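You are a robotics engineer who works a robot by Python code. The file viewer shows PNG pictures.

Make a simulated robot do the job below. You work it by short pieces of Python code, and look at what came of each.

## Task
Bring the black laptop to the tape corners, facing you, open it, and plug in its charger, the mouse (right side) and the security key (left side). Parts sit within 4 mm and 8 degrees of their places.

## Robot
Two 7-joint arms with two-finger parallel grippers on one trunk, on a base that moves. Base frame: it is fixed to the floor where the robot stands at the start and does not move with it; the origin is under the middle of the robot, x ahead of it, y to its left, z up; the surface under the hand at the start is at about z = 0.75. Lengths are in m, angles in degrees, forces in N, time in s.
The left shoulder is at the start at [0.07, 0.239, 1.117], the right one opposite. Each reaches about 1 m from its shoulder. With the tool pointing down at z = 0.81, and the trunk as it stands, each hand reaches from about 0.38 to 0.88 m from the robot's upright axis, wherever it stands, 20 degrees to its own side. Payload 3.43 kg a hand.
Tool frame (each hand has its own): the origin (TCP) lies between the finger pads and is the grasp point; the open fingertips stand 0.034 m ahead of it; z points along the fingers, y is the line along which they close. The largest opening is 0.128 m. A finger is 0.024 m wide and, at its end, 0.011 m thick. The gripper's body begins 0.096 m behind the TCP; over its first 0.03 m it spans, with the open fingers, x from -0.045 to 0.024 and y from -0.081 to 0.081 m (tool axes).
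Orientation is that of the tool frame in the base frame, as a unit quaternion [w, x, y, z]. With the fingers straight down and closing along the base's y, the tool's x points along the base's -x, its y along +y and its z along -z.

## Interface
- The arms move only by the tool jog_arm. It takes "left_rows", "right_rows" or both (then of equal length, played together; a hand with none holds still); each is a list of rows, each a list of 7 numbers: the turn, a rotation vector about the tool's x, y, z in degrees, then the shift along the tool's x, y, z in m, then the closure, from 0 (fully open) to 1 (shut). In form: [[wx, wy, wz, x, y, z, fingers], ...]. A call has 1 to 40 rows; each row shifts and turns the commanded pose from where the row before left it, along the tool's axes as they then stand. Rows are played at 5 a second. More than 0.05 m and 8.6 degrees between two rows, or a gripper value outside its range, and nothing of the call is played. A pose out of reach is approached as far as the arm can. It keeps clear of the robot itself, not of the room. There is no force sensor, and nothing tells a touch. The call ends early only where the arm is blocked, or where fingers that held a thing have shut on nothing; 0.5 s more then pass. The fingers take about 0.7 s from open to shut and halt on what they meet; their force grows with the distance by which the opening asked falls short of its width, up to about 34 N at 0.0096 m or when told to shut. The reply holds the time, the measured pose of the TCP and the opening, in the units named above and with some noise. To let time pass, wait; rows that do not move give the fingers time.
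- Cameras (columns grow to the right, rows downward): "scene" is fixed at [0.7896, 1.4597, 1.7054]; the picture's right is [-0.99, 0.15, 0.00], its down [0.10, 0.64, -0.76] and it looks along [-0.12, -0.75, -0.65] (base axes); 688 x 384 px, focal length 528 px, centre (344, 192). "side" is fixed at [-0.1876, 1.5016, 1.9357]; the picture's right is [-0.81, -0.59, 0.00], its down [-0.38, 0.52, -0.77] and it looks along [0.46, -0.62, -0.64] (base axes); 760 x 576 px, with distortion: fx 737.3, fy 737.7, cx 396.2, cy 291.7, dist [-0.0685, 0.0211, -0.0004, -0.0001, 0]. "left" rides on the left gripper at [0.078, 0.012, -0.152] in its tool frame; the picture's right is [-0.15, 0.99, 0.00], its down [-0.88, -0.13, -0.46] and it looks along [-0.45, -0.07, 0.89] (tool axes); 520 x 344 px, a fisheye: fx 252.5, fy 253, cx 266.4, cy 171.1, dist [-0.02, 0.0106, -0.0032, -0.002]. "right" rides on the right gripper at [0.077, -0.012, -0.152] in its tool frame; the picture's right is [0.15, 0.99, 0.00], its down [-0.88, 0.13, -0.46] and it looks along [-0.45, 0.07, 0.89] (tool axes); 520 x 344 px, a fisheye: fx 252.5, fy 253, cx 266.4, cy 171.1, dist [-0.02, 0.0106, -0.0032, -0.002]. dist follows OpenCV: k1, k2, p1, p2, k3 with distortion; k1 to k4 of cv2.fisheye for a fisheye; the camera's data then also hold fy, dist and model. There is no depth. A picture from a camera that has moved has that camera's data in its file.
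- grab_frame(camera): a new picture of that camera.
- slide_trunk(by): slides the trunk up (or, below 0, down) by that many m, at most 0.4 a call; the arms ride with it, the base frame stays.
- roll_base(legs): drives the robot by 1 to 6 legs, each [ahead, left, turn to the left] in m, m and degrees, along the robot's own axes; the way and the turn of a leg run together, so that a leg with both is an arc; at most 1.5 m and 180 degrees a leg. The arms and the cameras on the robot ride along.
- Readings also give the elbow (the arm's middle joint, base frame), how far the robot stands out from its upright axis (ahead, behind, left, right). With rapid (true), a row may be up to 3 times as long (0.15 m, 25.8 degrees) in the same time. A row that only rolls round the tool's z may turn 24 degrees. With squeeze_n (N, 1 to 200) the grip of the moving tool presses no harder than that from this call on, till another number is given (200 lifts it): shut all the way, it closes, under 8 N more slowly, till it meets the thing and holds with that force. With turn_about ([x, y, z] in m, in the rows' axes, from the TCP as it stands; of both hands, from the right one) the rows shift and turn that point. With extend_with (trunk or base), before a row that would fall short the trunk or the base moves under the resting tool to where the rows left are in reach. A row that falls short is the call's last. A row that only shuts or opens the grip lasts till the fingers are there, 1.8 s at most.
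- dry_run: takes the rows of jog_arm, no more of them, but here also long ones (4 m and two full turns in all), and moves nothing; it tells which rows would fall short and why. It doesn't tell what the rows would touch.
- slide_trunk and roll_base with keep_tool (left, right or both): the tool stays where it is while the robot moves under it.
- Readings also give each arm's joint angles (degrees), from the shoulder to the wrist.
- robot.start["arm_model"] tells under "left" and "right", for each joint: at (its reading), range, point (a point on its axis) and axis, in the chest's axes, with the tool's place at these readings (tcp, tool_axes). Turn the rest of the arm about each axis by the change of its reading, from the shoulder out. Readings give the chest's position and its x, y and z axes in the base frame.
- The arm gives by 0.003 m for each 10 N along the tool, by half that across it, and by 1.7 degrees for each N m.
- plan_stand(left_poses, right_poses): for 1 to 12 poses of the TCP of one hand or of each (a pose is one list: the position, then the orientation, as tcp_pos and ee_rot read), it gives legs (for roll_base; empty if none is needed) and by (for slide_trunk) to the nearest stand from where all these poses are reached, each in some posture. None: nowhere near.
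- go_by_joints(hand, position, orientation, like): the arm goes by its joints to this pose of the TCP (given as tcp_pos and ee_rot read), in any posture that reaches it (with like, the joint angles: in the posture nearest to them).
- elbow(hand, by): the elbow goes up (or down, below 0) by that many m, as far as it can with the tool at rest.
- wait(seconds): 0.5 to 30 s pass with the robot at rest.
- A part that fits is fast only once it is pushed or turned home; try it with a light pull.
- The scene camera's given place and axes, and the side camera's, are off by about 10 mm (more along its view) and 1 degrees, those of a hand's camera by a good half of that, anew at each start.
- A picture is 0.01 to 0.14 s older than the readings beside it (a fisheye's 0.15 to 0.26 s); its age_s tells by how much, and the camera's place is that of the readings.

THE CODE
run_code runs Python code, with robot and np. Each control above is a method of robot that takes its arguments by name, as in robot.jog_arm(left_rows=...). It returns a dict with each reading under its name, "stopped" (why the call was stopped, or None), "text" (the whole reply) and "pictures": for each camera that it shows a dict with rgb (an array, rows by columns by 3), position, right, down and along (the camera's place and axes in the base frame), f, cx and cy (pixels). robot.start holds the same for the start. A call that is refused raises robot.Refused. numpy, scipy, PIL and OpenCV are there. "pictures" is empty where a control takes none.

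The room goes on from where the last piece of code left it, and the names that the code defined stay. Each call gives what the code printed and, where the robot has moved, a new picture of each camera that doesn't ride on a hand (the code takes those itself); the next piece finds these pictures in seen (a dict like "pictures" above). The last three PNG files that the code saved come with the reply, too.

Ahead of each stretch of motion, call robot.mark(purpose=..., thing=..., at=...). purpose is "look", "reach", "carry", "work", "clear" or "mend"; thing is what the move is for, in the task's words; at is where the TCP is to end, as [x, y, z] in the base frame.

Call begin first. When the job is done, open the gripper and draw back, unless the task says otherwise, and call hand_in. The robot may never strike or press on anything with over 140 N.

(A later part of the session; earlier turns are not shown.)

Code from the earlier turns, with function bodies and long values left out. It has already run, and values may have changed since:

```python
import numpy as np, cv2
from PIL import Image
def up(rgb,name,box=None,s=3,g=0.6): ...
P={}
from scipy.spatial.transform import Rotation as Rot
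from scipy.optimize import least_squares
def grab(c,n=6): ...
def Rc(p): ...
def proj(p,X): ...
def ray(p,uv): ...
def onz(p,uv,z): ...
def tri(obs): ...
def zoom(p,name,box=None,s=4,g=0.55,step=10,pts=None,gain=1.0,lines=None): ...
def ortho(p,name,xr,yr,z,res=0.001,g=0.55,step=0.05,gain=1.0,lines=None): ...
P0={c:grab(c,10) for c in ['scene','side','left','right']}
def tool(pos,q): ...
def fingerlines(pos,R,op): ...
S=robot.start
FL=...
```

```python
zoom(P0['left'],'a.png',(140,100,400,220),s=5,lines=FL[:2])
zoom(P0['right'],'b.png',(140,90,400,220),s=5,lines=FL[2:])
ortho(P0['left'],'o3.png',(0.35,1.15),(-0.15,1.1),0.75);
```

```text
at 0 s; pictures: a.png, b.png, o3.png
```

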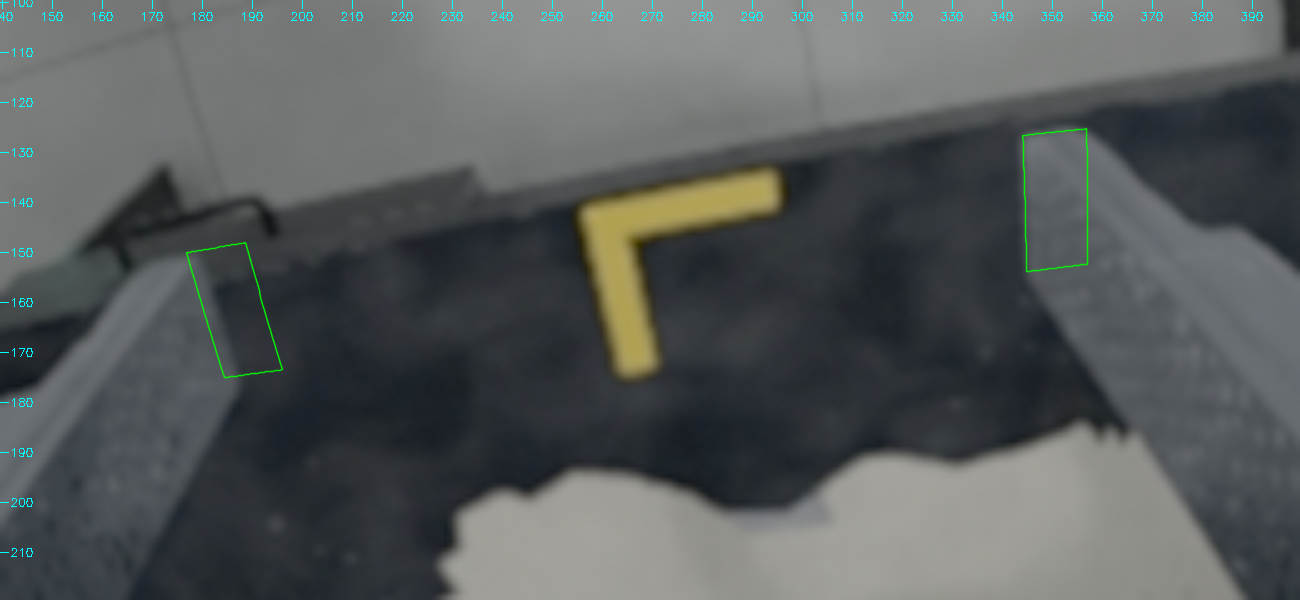

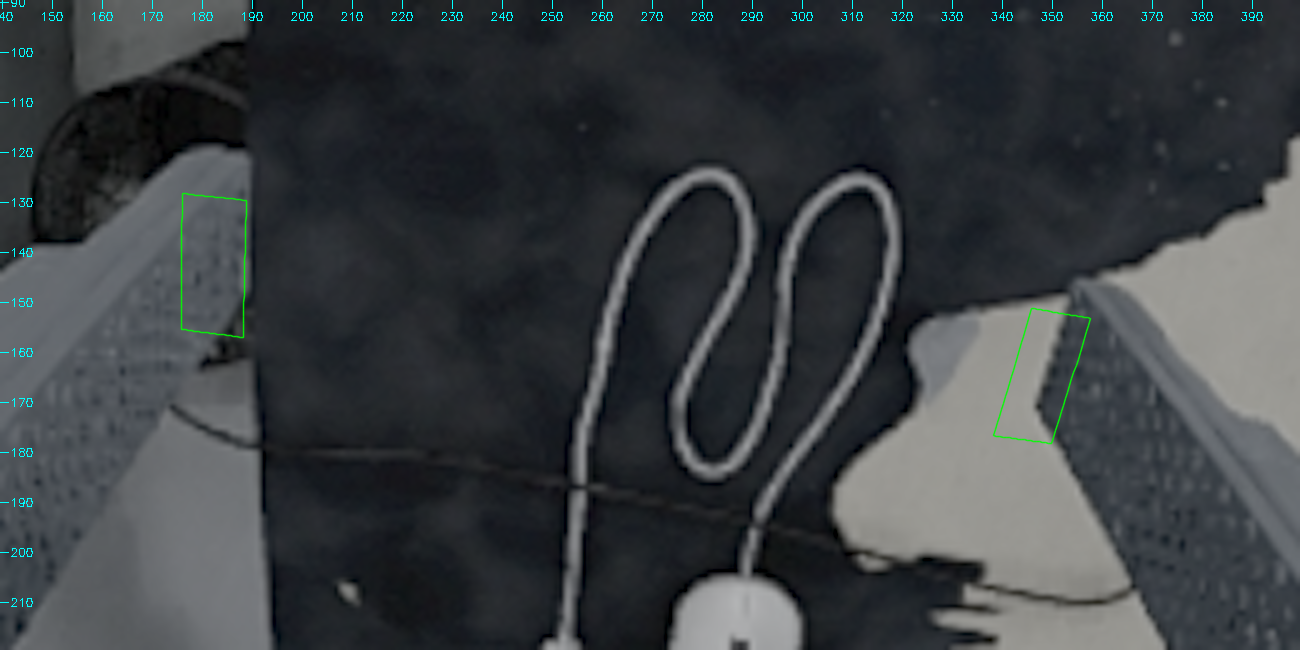

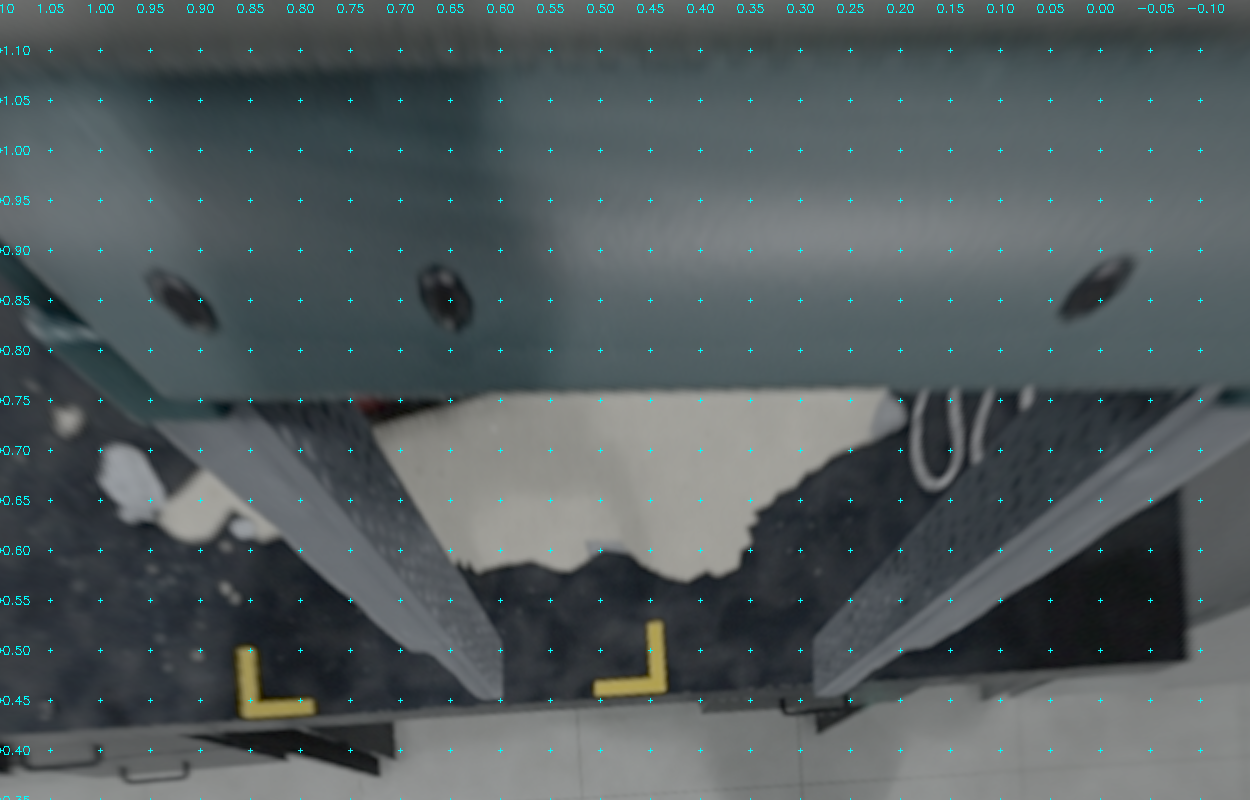

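```python
LM={1:dict(scene=(686,681),side=(667,711),right=(649,706),left=(667,692)),
2:dict(scene=(672,611),side=(657,642),right=(640,637),left=(655,621)),
3:dict(scene=(608,678),side=(597,707),right=(577,703),left=(594,689)),
4:dict(scene=(254,705),side=(253,731),left=(242,719)),
5:dict(scene=(256,635),side=(256,662),left=(246,647)),
6:dict(scene=(325,694),side=(321,720),left=(315,707)),
7:dict(scene=(1215,649),side=(1172,686),right=(1167,680),left=(1188,659)),
8:dict(scene=(1154,242),side=(1112,293),right=(1106,282)),
9:dict(scene=(814,63),side=(793,118)),
10:dict(scene=(402,88),side=(400,136)),
11:dict(side=(154,501),left=(131,483)),
12:dict(scene=(257,516),side=(258,545),right=(229,539),left=(242,528)),
13:dict(side=(83,437),left=(68,420)),
14:dict(scene=(240,580),side=(241,608),left=(230,593)),
15:dict(scene=(1180,27),side=(1137,90)),
16:dict(scene=(872,272),side=(843,317),right=(835,309)),
17:dict(scene=(478,554),side=(473,586),right=(452,579),left=(463,567))}
OBS=[]  # (pic, landmark id, uv, sigma)
for k,d in LM.items():
    for c,(col,row) in d.items():
        OBS.append((P0[c],k,proj(P0[c],[1.15-row*.001,1.1-col*.001,.75])[0],0.6))
pl,Rl=tool(S['left_tcp_pos'],S['left_ee_rot']); pr,Rr=tool(S['right_tcp_pos'],S['right_ee_rot'])
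ANC=[(P0['scene'],pl+Rl@[0,0.075,.034],(453.4,147.0),0.6),
(P0['scene'],pl+Rl@[0,-0.064,.034],(434.9,113.2),0.6),
(P0['scene'],pr+Rr@[0,0.075,.034],(333.1,58.2),0.6),
(P0['scene'],pr+Rr@[-0.012,-0.064,.034],(322.0,36.0),0.6),
(P0['side'],pl+Rl@[0.012,0.075,.034],(464.6,303.8),0.7),
(P0['side'],pl+Rl@[-0.012,0.075,.034],(454.6,299.3),0.7),
(P0['left'],pl+Rl@[-0.012,0.064,.034],(345.3,155),1.2),
(P0['left'],pl+Rl@[-0.012,-0.064,.034],(187.7,177),1.2),
(P0['right'],pr+Rr@[-0.012,0.064,.034],(347,171),1.2),
(P0['right'],pr+Rr@[0.012,0.064,.034],(354.5,145),1.2),
]
CAMS=['scene','side','left','right']
COR={c:np.zeros(6) for c in CAMS}
def cor(p,d=None):
    if p.get('cored'): return p
    d=COR[p['name']] if d is None else d
    R=Rc(p); q=dict(p); R2=R@Rot.from_rotvec(d[:3]).as_matrix()
    q['position']=p['position']+R@d[3:]; q['right'],q['down'],q['along']=R2.T; q['cored']=True
    return q
def BA(OBS,ANC,verbose=True):
    ids=sorted({o[1] for o in OBS},key=str); ix={k:i for i,k in enumerate(ids)}
    X0=np.zeros((len(ids),2))
    for p,k,uv,s in OBS: X0[ix[k]]=onz(cor(p),uv,0.75)[0,:2]
    pics={id(o[0]):o[0] for o in OBS+ANC}
    def res(v):
        D={c:v[6*i:6*i+6] for i,c in enumerate(CAMS)}; z=v[24]; X=np.c_[v[25:].reshape(-1,2),np.full(len(ids),z)]
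        r=[]
        for pid,p in pics.items():
            q=cor(p,D[p['name']]); o=[a for a in OBS if a[0] is p]; an=[a for a in ANC if a[0] is p]
            XX=np.array([X[ix[a[1]]] for a in o]+[a[1] for a in an]); uv=np.array([a[2] for a in o+an]); sg=np.array([a[3] for a in o+an])
            r.append(((proj(q,XX)-uv)/sg[:,None]).ravel())
        for c in CAMS:
            k=1 if c in('scene','side') else .6
            r.append(D[c][:3]/np.radians(0.8*k)); r.append(D[c][3:]/(np.array([.008,.008,.014])*k))
        r.append([(z-.75)/.01])
        return np.concatenate(r)
    s=least_squares(res,np.r_[np.concatenate([COR[c] for c in CAMS]),.75,X0.ravel()],loss='soft_l1',f_scale=2,x_scale=0.01)
    v=s.x
    for i,c in enumerate(CAMS):
        COR[c]=v[6*i:6*i+6]
        if verbose: print(c,np.degrees(COR[c][:3]),COR[c][3:])
    C=np.linalg.inv(s.jac.T@s.jac)
    print('z',v[24],'+-',C[24,24]**.5,'rms',np.sqrt(np.mean(s.fun**2)),'max',np.abs(s.fun).max())
    return v[24],{k:v[25:].reshape(-1,2)[ix[k]] for k in ids},s
ZT,LX,s=BA(OBS,ANC); print(LX)
for a in ANC: print(a[0]['name'],proj(cor(a[0]),a[1])[0]-a[2])
ZT,LX,s=BA(OBS,ANC[:6]); print(LX)
for a in ANC: print(a[0]['name'],proj(cor(a[0]),a[1])[0]-a[2])
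```

```text
scene [-0.5749  0.6494 -0.141 ] [0.0039 0.0018 0.0254]
side [ 0.0963 -0.4066 -0.1335] [-0.0058  0.0005 -0.0062]
left [0.3978 0.0178 0.4064] [ 0.0035 -0.0009  0.0111]
right [-0.7142 -0.2224 -0.4091] [-0.0035  0.0025  0.0103]
z 0.7476501232788199 +- 0.0013831326627364584 rms 0.5142728418585478 max 2.02337867281121
{1: array([0.4566, 0.438 ]), 10: array([1.0355, 0.7099]), 11: array([0.6638, 0.9569]), 12: array([0.6197, 0.8515]), 13: array([0.7287, 1.0271]), 14: array([0.557 , 0.8674]), 15: array([ 1.0867, -0.033 ]), 16: array([0.8534, 0.2614]), 17: array([0.5806, 0.6358]), 2: array([0.5252, 0.4492]), 3: array([0.4597, 0.5095]), 4: array([0.4335, 0.8547]), 5: array([0.5031, 0.8519]), 6: array([0.4447, 0.7853]), 7: array([ 0.4849, -0.07  ]), 8: array([ 0.8809, -0.0088]), 9: array([1.0558, 0.3142])}
scene [-0.1071  0.1244]
scene [0.2193 0.3724]
scene [ 0.1572 -0.1196]
scene [-0.133  -0.0637]
side [ 0.1047 -0.015 ]
side [-0.0701 -0.1424]
left [-0.6225  0.1877]
left [ 0.5156 -0.0385]
right [-0.361   0.4051]
right [ 0.374 -0.306]
scene [-0.5567  0.6667 -0.1733] [0.0037 0.0024 0.0245]
side [ 0.0765 -0.4092 -0.1467] [-0.006  -0.     -0.0081]
left [ 0.3361 -0.0108  0.4038] [ 0.0042 -0.0016  0.01  ]
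right [-0.7419 -0.1988 -0.4061] [-0.0033  0.0023  0.0098]
z 0.7479333074734038 +- 0.0019798816132874956 rms 0.5196467012447841 max 2.06392468277907
{1: array([0.4564, 0.4385]), 10: array([1.0353, 0.7109]), 11: array([0.6636, 0.9578]), 12: array([0.6195, 0.8524]), 13: array([0.7286, 1.0281]), 14: array([0.5568, 0.8682]), 15: array([ 1.0866, -0.0322]), 16: array([0.8533, 0.262 ]), 17: array([0.5804, 0.6366]), 2: array([0.525 , 0.4497]), 3: array([0.4594, 0.5101]), 4: array([0.4332, 0.8555]), 5: array([0.5029, 0.8527]), 6: array([0.4444, 0.786 ]), 7: array([ 0.4846, -0.0698]), 8: array([ 0.8809, -0.0084]), 9: array([1.0557, 0.315 ])}
scene [-0.2532  0.1118]
scene [0.1068 0.3992]
scene [ 0.1562 -0.0908]
scene [-0.1187 -0.0142]
side [ 0.1162 -0.0127]
side [-0.044  -0.1383]
left [-1.7517  0.8292]
left [0.2129 0.4586]
right [-0.8256  0.5032]
right [-0.1143 -0.1434]
at 0 s; pictures: none, as the robot has not moved
```

```python
ZT,LX,s=BA(OBS,ANC,False)
C0={c:cor(P0[c]) for c in CAMS}
def o2uv(c,col,row): return proj(P0[c],[1.15-row*.001,1.1-col*.001,.75])[0]
for nm,d in dict(sticker=dict(scene=(357,210),side=(352,231),right=(275,220)),farleft=dict(scene=(281,174),side=(279,194)),farright=dict(scene=(671,64),side=(651,101)),logo=dict(scene=(634,100),side=(615,131))).items():
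    print(nm,tri([(C0[c],o2uv(c,*v)) for c,v in d.items()]))
ortho(C0['scene'],'o1.png',(0.65,1.12),(0.25,0.9),0.778,res=0.0005,gain=2);
ortho(C0['side'],'o2.png',(0.65,1.12),(0.25,0.9),0.778,res=0.0005,gain=2);
zoom(P0['scene'],'c.png',(190,290,340,370),s=9,g=0.5,gain=3)
```

```text
z 0.7476501233163796 +- 0.001383132641666391 rms 0.5142728419292971 max 2.0233786901245785
sticker (array([0.9135, 0.7738, 0.7742]), [array([0.1, 0.3]), array([ 0.2, -0.2]), array([-0. ,  0.1])])
farleft (array([0.9478, 0.8469, 0.7765]), [array([0.1, 0.4]), array([ 0.2, -0.3])])
farright (array([1.0498, 0.4752, 0.7692]), [array([0.1, 0.3]), array([ 0.1, -0.2])])
logo (array([1.0149, 0.5147, 0.774 ]), [array([0.1, 0.3]), array([ 0.1, -0.3])])
at 0 s; pictures: o1.png, o2.png, c.png
```

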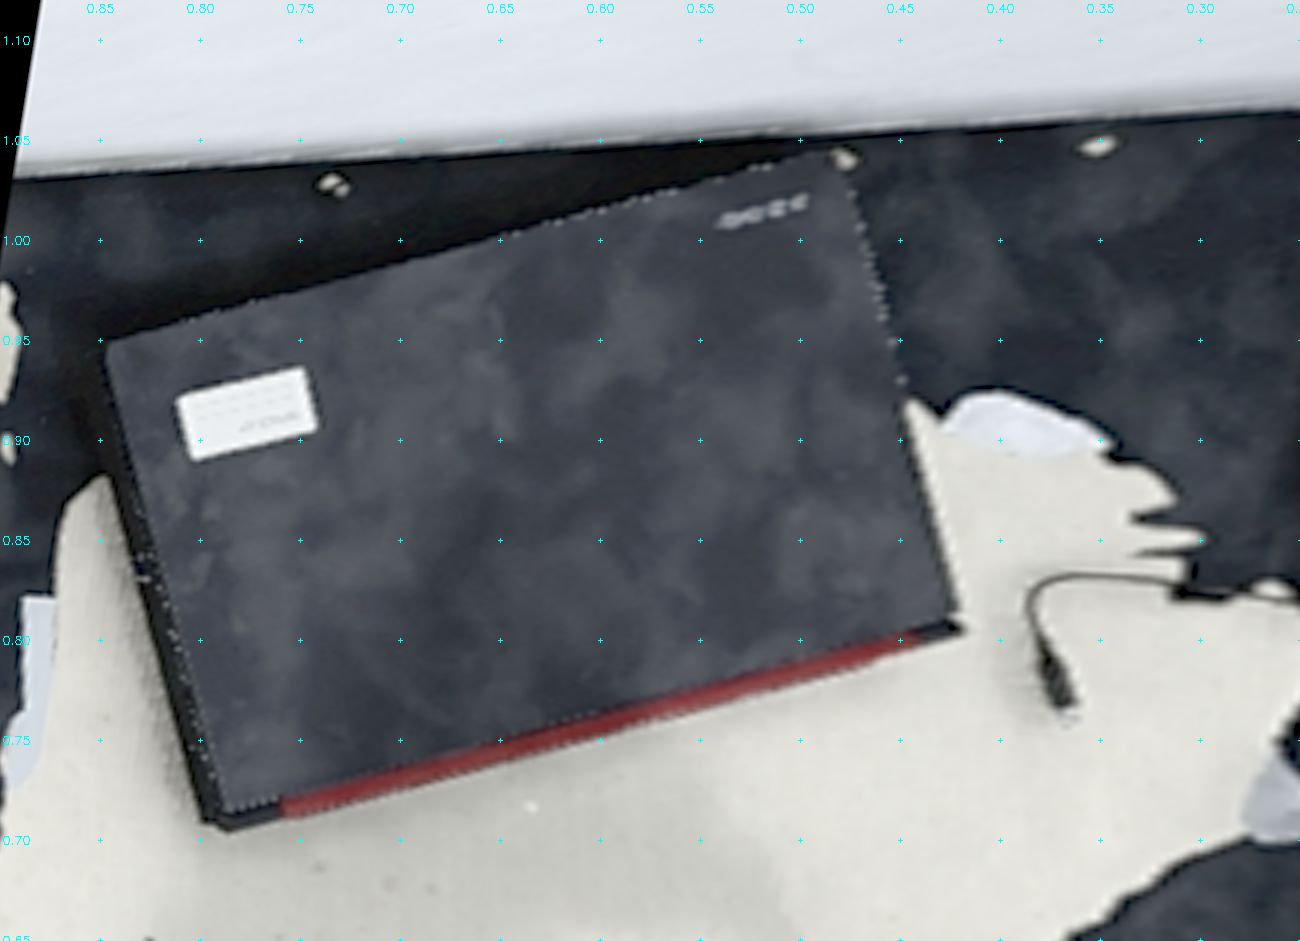

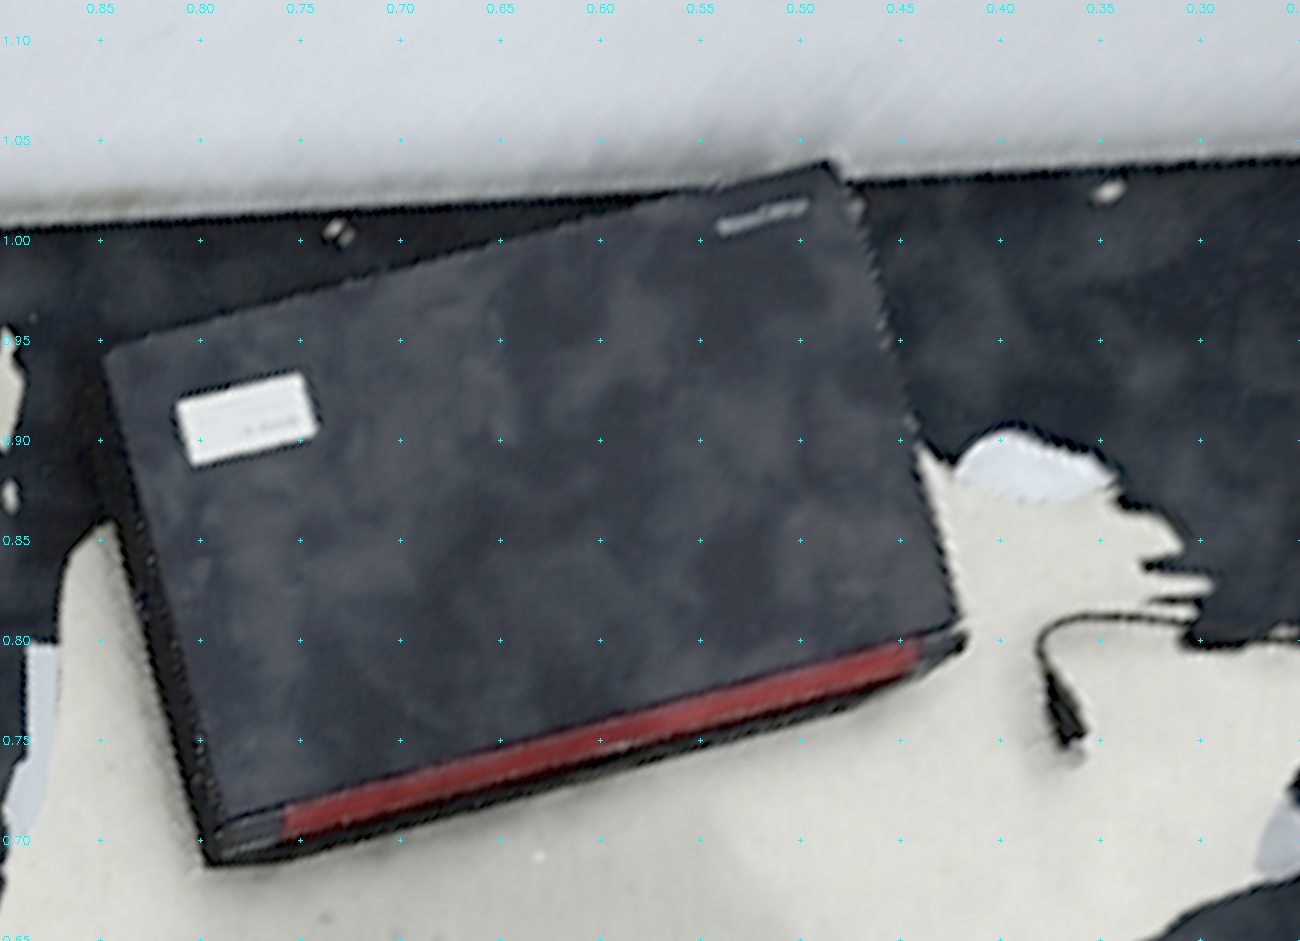

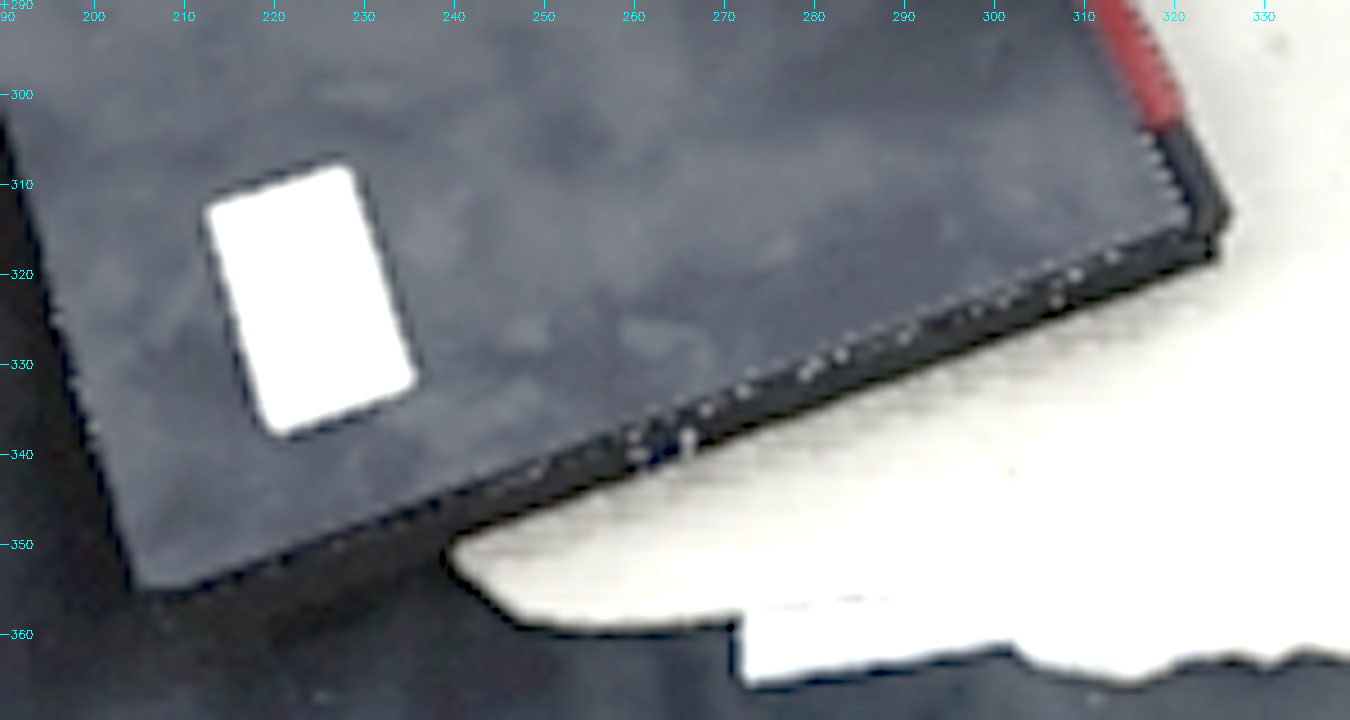

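```python
zoom(P0['side'],'a.png',(380,280,760,576),s=3.5,step=20,gain=1.5)
zoom(P0['scene'],'b.png',(380,140,580,320),s=6,gain=1.5)
zoom(P0['left'],'c.png',(60,0,520,180),s=3,step=20,gain=1.5)
```

```text
at 0 s; pictures: a.png, b.png, c.png
```

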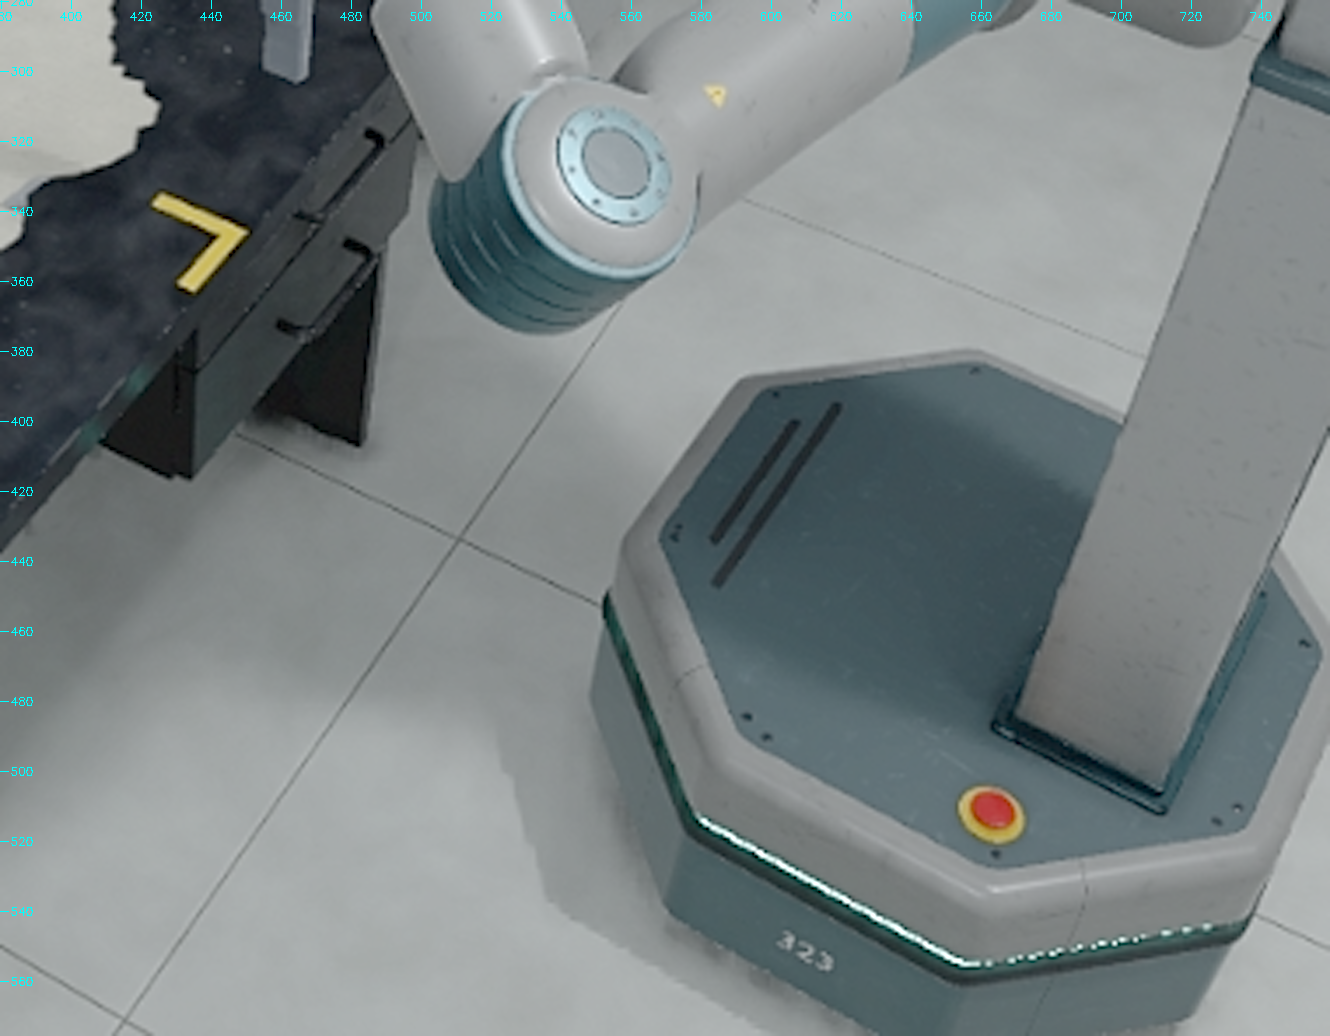

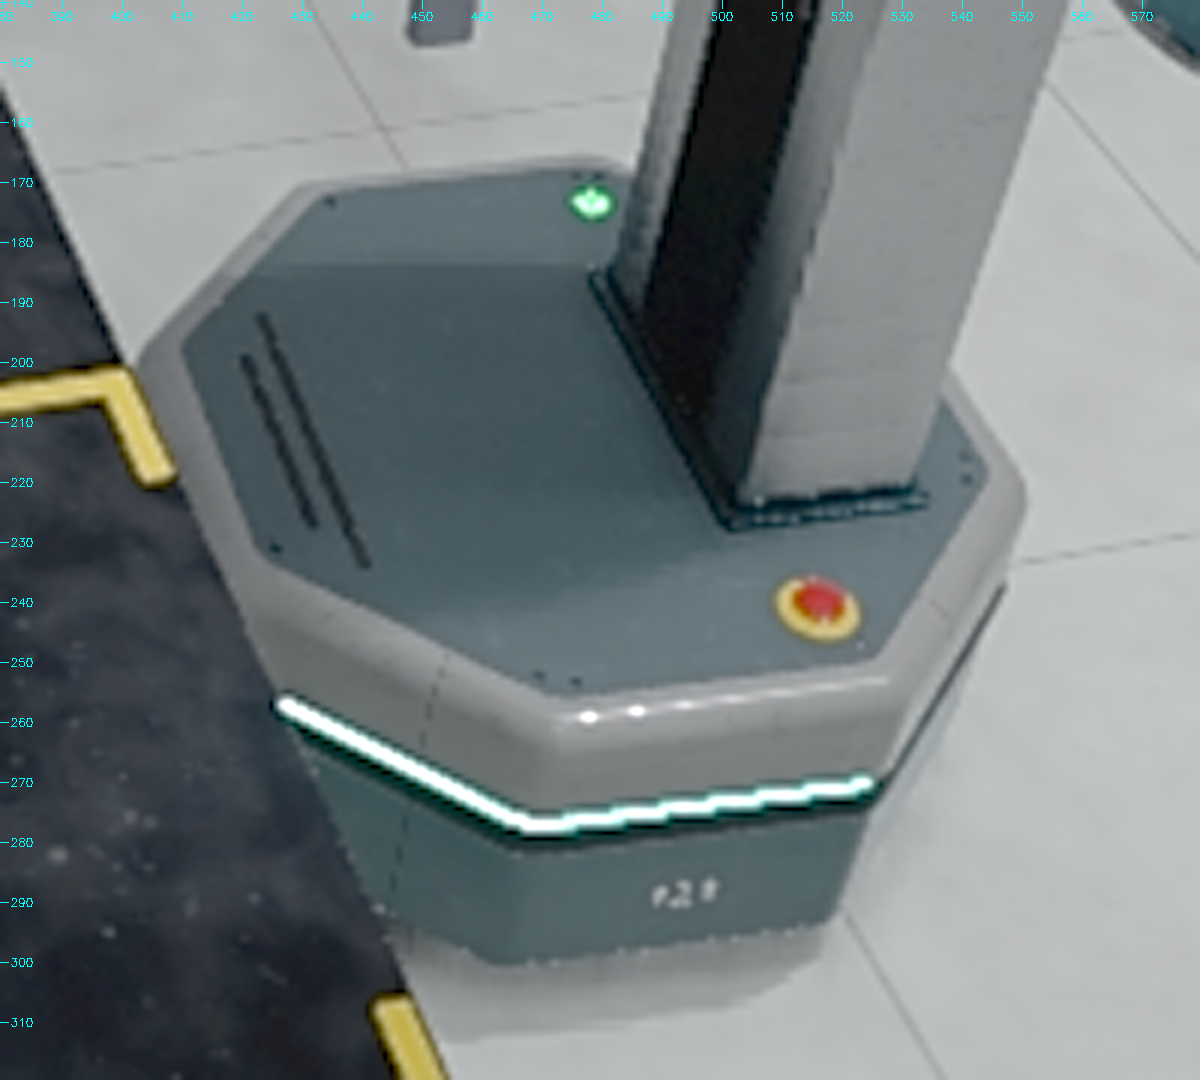

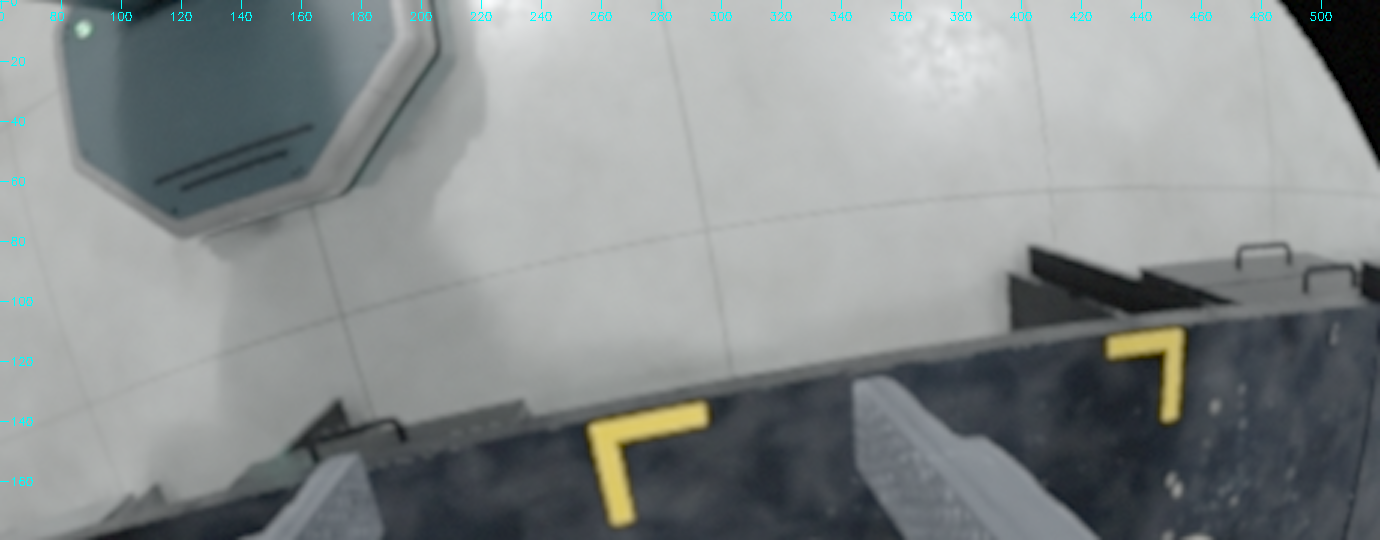

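```python
print('base corner',tri([(C0['scene'],(426.5,257)),(C0['side'],(553,450)),(C0['left'],(175,63))]))
print('base corner2',tri([(C0['scene'],(468.5,277.3)),(C0['side'],(579,513.5))]))
print('top',tri([(C0['scene'],(425.6,231)),(C0['side'],(572.5,532)),(C0['left'],(159,57))]))
print('col',tri([(C0['scene'],(501,228)),(C0['side'],(663,487))]))
print('drawer R',tri([(C0['side'],(434.5,417)),(C0['left'],(234,133))]))
print('leg R',onz(C0['side'],(483,407),0),onz(C0['left'],(172.5,133),0))
print('leg L',onz(C0['left'],[(396,90),(403,81)],0))
print('tile',tri([(C0['side'],(510.7,434)),(C0['left'],(174,104.5))]))
AM=robot.start['arm_model']
def fk(h,q):
    m=AM[h]; R=np.eye(3); t=np.zeros(3); pts=[]; ax=[]
    for i in range(7):
        a=np.array(m['axis'][i]); a/=np.linalg.norm(a); p=np.array(m['point'][i])
        pts.append(R@p+t); ax.append(R@a)
        Ri=Rot.from_rotvec(a*np.radians(q[i]-m['at'][i])).as_matrix()
        t=t+R@(p-Ri@p); R=R@Ri
    return R@np.array(m['tcp'])+t, R@np.array(m['tool_axes']).T, np.array(pts), np.array(ax)
def ik(h,pos,R,q0,chest,yaw=0,it=100):
    Cz=Rot.from_euler('z',yaw,degrees=True).as_matrix(); p=Cz.T@(np.array(pos)-chest); Rt=Cz.T@R
    q=np.array(q0,float); lo,hi=np.array(AM[h]['range']).T; mid=(lo+hi)/2; hw=(hi-lo)/2
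    for k in range(it):
        t,Rr_,pts,ax=fk(h,q)
        e=np.r_[p-t,0.3*Rot.from_matrix(Rt@Rr_.T).as_rotvec()]
        J=np.r_[np.cross(ax,t-pts).T,0.3*ax.T]
        Jp=J.T@np.linalg.inv(J@J.T+1e-4*np.eye(6))
        g=-((q-mid)/hw)**9*0.1*(k<it-10)
        dq=Jp@e+(np.eye(7)-Jp@J)@g
        dq*=min(1,0.2/np.abs(dq).max()); q=np.clip(q+np.degrees(dq),lo,hi)
    t,Rr_,pts,ax=fk(h,q)
    return q,np.linalg.norm(p-t),np.degrees(np.linalg.norm(Rot.from_matrix(Rt@Rr_.T).as_rotvec())),(pts@Cz.T+chest)
print(fk('left',[0]*7))
import inspect
print([a for a in dir(robot) if not a.startswith('_')])
```

```text
base corner (array([0.2591, 0.1412, 0.1923]), [array([-6., -5.]), array([0.8, 2.8]), array([ 3.3, -4.3])])
base corner2 (array([0.1091, 0.2707, 0.1693]), [array([-0., -0.]), array([-0. ,  0.1])])
top (array([0.1778, 0.0538, 0.0438]), [array([ 4.5, 27.6]), array([ 11.1, -55.1]), array([  9.3, -11.4])])
col (array([-0.0559,  0.1258,  0.261 ]), [array([-0.1, -0.5]), array([-0.2,  0.7])])
drawer R (array([0.5659, 0.325 , 0.3145]), [array([-0.3, -0.1]), array([-0.1, -0.3])])
leg R [[ 0.6001 -0.0418  0.    ]] [[ 0.605  -0.0464  0.    ]]
leg L [[0.5376 1.107  0.    ]
 [0.4921 1.1508 0.    ]]
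tile (array([ 0.4651, -0.0027, -0.0104]), [array([0.1, 0. ]), array([0.1, 0.1])])
(array([ 0.0695,  0.2391, -0.9999]), array([[-1.    , -0.0001,  0.0036],
       [-0.0001,  1.    ,  0.0022],
       [-0.0036,  0.0022, -1.    ]]), array([[ 0.066 ,  0.1607,  0.001 ],
       [ 0.0659,  0.2369,  0.0011],
       [ 0.0664,  0.2372, -0.1274],
       [ 0.1001,  0.2378, -0.4272],
       [ 0.0678,  0.2381, -0.5351],
       [ 0.0687,  0.2386, -0.7639],
       [ 0.0689,  0.2388, -0.8189]]), array([[ 0.    , -1.    , -0.0023],
       [ 1.    ,  0.    ,  0.0036],
       [-0.0036, -0.0022,  1.    ],
       [ 0.0001, -1.    , -0.0022],
       [-0.0035, -0.0023,  1.    ],
       [ 0.    , -1.    , -0.0023],
       [-0.0036, -0.0022,  1.    ]]))
['Refused', 'start']
at 0 s; pictures: none, as the robot has not moved
```

```python
def Rz(a): return Rot.from_euler('z',a,degrees=True).as_matrix()
def Ry(a): return Rot.from_euler('y',a,degrees=True).as_matrix()
def Rx(a): return Rot.from_euler('x',a,degrees=True).as_matrix()
def plane(p,O,eu,ev,ur,vr,res=0.0005,name=None,g=0.55,gain=2,step=0.02,lines=None):
    us=np.arange(ur[0],ur[1],res); vs=np.arange(vr[1],vr[0],-res)
    U,V=np.meshgrid(us,vs); X=np.array(O)+U.reshape(-1,1)*np.array(eu)+V.reshape(-1,1)*np.array(ev)
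    uv=proj(p,X).reshape(U.shape+(2,)).astype(np.float32)
    raw=cv2.remap(p['rgb'].astype(np.float32),uv[...,0],uv[...,1],cv2.INTER_CUBIC)
    im=np.ascontiguousarray((255*np.clip(gain*raw/255.,0,1)**g).astype(np.uint8))
    if step:
        for v in np.arange(np.ceil(vr[0]/step)*step,vr[1],step):
            r=int(round((vr[1]-v)/res)); cv2.putText(im,'%d'%round(v*1000),(2,r+4),0,0.4,(0,255,255),1)
            for u in np.arange(np.ceil(ur[0]/step)*step,ur[1],step):
                c=int(round((u-ur[0])/res)); cv2.drawMarker(im,(c,r),(0,255,255),cv2.MARKER_CROSS,5,1)
        for u in np.arange(np.ceil(ur[0]/step)*step,ur[1],step):
            c=int(round((u-ur[0])/res)); cv2.putText(im,'%d'%round(u*1000),(c-10,12),0,0.4,(0,255,255),1)
    if lines is not None:
        for L in lines: cv2.polylines(im,[np.array([[round((q[0]-ur[0])/res),round((vr[1]-q[1])/res)] for q in L],np.int32)],False,(0,255,0),1,cv2.LINE_AA)
    if name: Image.fromarray(im).save(name)
    return raw,im
def stack(ims,name,ax=0): Image.fromarray(np.concatenate(ims,ax)).save(name)
# laptop frame: yaw a = direction front->hinge; origin: middle of lid
def lapview(p,c,a,z=0.7745,**k):
    R=Rz(a); return plane(p,[c[0],c[1],z],-R[:,1],R[:,0],(-0.22,0.22),(-0.15,0.16),**k)
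c0=np.array([0.8815,0.632]); a0=14.6-180
stack([lapview(C0[c],c0,a0)[1] for c in('scene','side')],'a.png')
TA=3.18; RT=Rz(TA); TO=np.array([0.445,0.6463,ZT])
stack([plane(C0[c],TO,-RT[:,1],RT[:,0],(-0.23,0.23),(-0.015,0.08),res=0.0003,step=.01*2,gain=1.3)[1] for c in CAMS],'b.png')
```

```text
at 0 s; pictures: a.png, b.png
```

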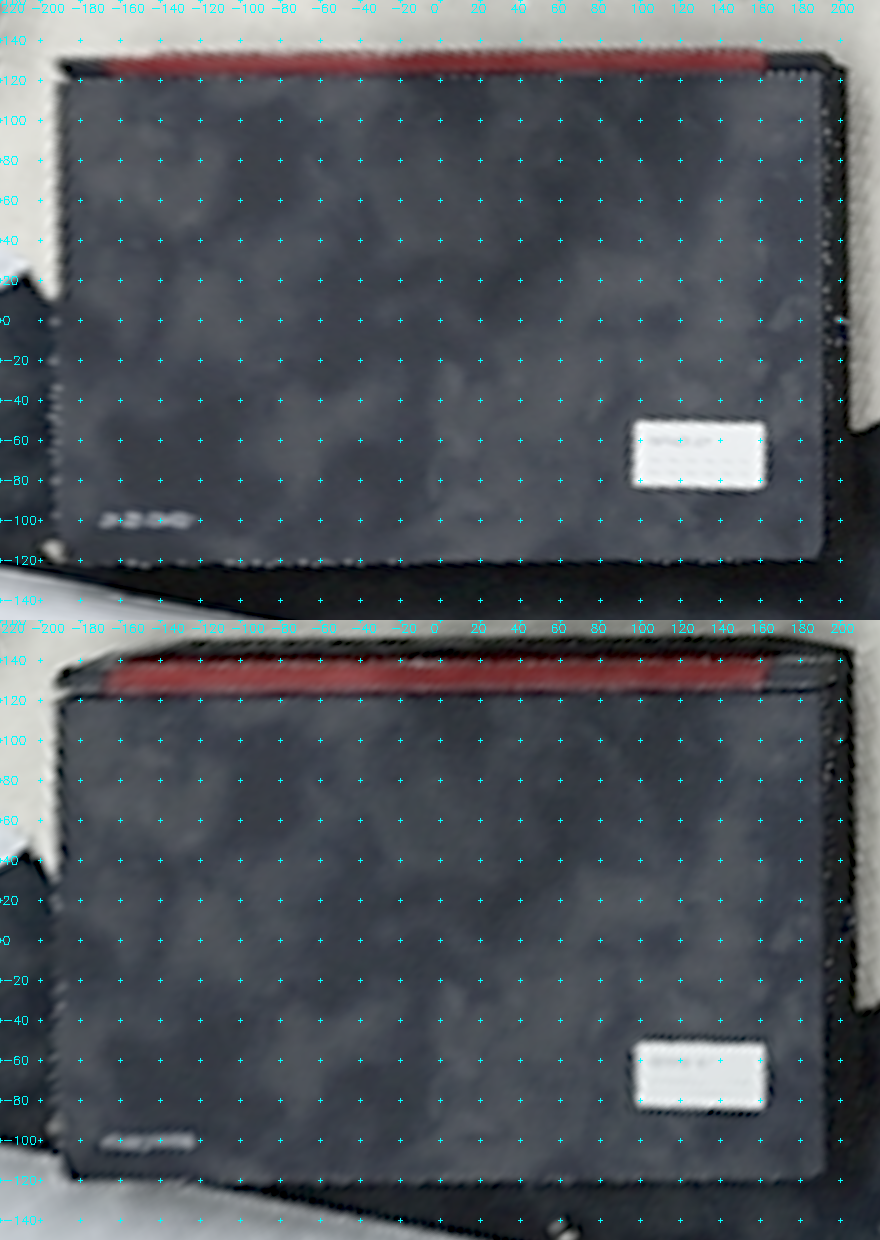

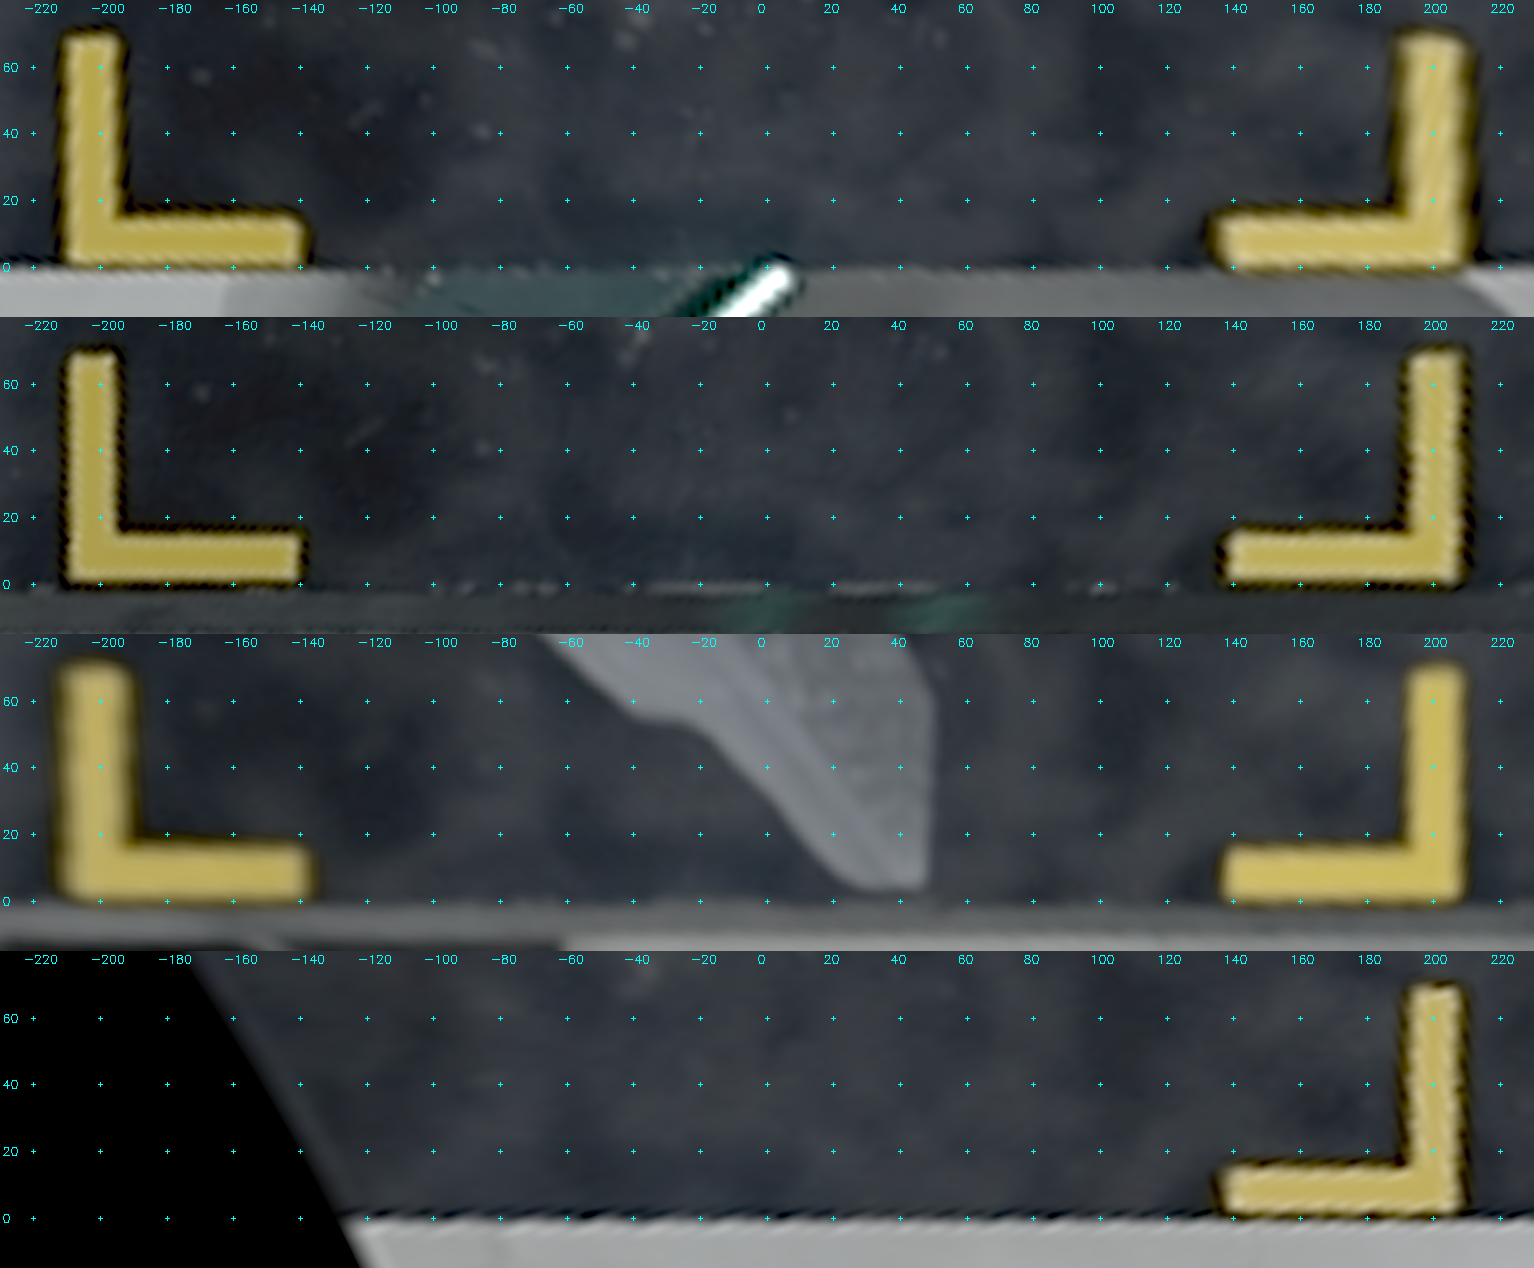

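```python
a0=14.9-180
RD=np.diag([-1.,1,-1])
TO=TO+0.0005*RT[:,1]
def T2W(u,v,h=0): return TO-u*RT[:,1]+v*RT[:,0]+np.array([0,0,h])
cF=T2W(0,0.0175+0.121)[:2]; print(cF)
def L2W(c,a,u,v,z): 
    R=Rz(a); return np.array([c[0],c[1],z])-u*R[:,1]+v*R[:,0]
def sm(t): t=np.clip(t,0,1); return t*t*(3-2*t)
UL,UR=0.085,0.0
def hands(c,a,tl=0,gl=0,gr=0,ztip=ZT+0.006):
    # left: +x face of the fingers on the front edge; tilt tl leans the wrist over the laptop
    Rl=Rz(a+180)@Ry(-tl)@RD; Rr=Rz(a+180)@RD
    e=L2W(c,a,UL,-0.121-gl,0.7725); d=(0.7725-ztip)/np.cos(np.radians(tl))
    pl=e-Rl@np.array([0.012,0,0.034-d])
    pr=L2W(c,a,UR,0.137+0.012+gr,ztip+0.034)
    return (pl,Rl),(pr,Rr)
def lap_path(t):
    a=a0+(TA-a0)*sm((t-0.12)/0.85)
    cm=T2W(0.0,0.275)[:2]
    c=c0+(cm-c0)*sm(t/0.36)+(cF-cm)*sm((t-0.62)/0.38)
    return c,a,15*(1-sm(t/0.3))
chest=np.array([0.154,0.623,1.116])
ql=S['left_joint angles']; qr=S['right_joint angles']
for t in np.linspace(0,1,15):
    c,a,tl=lap_path(t); L,R=hands(c,a,tl)
    cs=np.array([L2W(c,a,u,v,0) for u in(-.191,.191) for v in(-.121,.137)]); vv=(cs-TO)@RT[:,0]
    ql,el,al,ptl=ik('left',*L,ql,chest,3); qr,er,ar,ptr=ik('right',*R,qr,chest,3)
    sl=np.linspace(ptl[3],ptl[5],12); sr=np.linspace(ptr[3],ptr[5],12)
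    print('%.2f v %.3f %.3f ymin %.3f'%(t,vv.min(),vv.max(),cs[:,1].min()),np.round(ql),'%.3f'%el,np.round(qr),'%.3f'%er,'d %.2f'%np.linalg.norm(sl[:,None]-sr[None],axis=2).min())
L,R=hands(c0,a0,15,0.008,0.008); print(L,R)
for v in [(-.045,-.081,-.096),(-.012,-.075,.034),(-.05,-.09,-.16)]: print((L[0]+L[1]@v-TO)@RT[:,0])
print((np.r_[LX[15],0]-TO)@RT[:,0])
```

```text
[0.5833 0.6545]
0.00 v 0.262 0.592 ymin 0.412 [ 75.   5. -70.  43.  56. -82.  48.] 0.000 [ 82.  23. -93.  98.  82. -85.  64.] 0.000 d 0.21
0.07 v 0.246 0.576 ymin 0.415 [ 77.   7. -75.  48.  62. -82.  51.] 0.000 [ 85.  23. -98. 101.  84. -81.  68.] 0.000 d 0.22
0.14 v 0.205 0.538 ymin 0.422 [ 78.  12. -82.  57.  71. -84.  56.] 0.000 [  86.   22. -100.  108.   83.  -80.   74.] 0.000 d 0.24
0.21 v 0.144 0.505 ymin 0.424 [ 81.  20. -89.  70.  80. -84.  69.] 0.000 [  86.   23. -101.  116.   82.  -80.   76.] 0.000 d 0.28
0.29 v 0.081 0.490 ymin 0.424 [ 83.  28. -94.  86.  85. -82.  87.] 0.000 [  86.   26. -102.  122.   80.  -80.   69.] 0.000 d 0.29
0.36 v 0.044 0.494 ymin 0.432 [ 84.  34. -97.  99.  84. -81. 109.] 0.000 [  86.   30. -102.  123.   80.  -80.   51.] 0.000 d 0.29
0.43 v 0.042 0.500 ymin 0.458 [ 84.  38. -96. 109.  82. -82. 135.] 0.000 [  86.   33. -101.  118.   81.  -80.   23.] 0.000 d 0.29
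0.50 v 0.068 0.480 ymin 0.511 [ 74.  38. -86. 119.  77. -91. 163.] 0.000 [  86.   34. -100.  109.   83.  -80.   -6.] 0.000 d 0.29
0.57 v 0.061 0.493 ymin 0.476 [  47.   26.  -53.  126.   63. -115.  172.] 0.026 [ 86.  30. -99.  98.  85. -80. -35.] 0.000 d 0.30
0.64 v 0.048 0.509 ymin 0.437 [  36.    7.  -42.  135.   44. -115.  172.] 0.135 [ 86.  25. -98.  87.  87. -80. -62.] 0.000 d 0.33
0.71 v 0.043 0.478 ymin 0.426 [  13.  -23.  -15.  131.  -74. -115.  105.] 0.220 [ 86.  20. -98.  81.  88. -80. -82.] 0.000 d 0.31
0.79 v 0.040 0.415 ymin 0.436 [   5.  -23.  -25.  130.  -71. -115.  130.] 0.203 [ 86.  16. -98.  81.  87. -80. -94.] 0.000 d 0.29
0.86 v 0.035 0.344 ymin 0.455 [  -2.  -23.  -32.  130.  -68. -115.  150.] 0.186 [  86.   14.  -99.   86.   87.  -80. -100.] 0.000 d 0.29
0.93 v 0.026 0.292 ymin 0.460 [  -8.  -23.  -37.  130.  -67. -115.  161.] 0.172 [  86.   13.  -99.   90.   86.  -80. -101.] 0.000 d 0.29
1.00 v 0.018 0.275 ymin 0.457 [ -10.  -23.  -39.  131.  -67. -115.  163.] 0.165 [  86.   14. -100.   93.   86.  -80. -100.] 0.000 d 0.30
(array([0.9919, 0.7493, 0.7896]), array([[-0.9334, -0.2571,  0.2501],
       [-0.2484,  0.9664,  0.0666],
       [-0.2588,  0.    , -0.9659]])) (array([0.7298, 0.5916, 0.7877]), array([[-0.9664, -0.2571,  0.    ],
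       [-0.2571,  0.9664,  0.    ],
       [ 0.    ,  0.    , -1.    ]]))
0.5864431184131449
0.5869583471541238
0.5767811378335139
0.6029813365072815
at 0 s; pictures: none, as the robot has not moved
```

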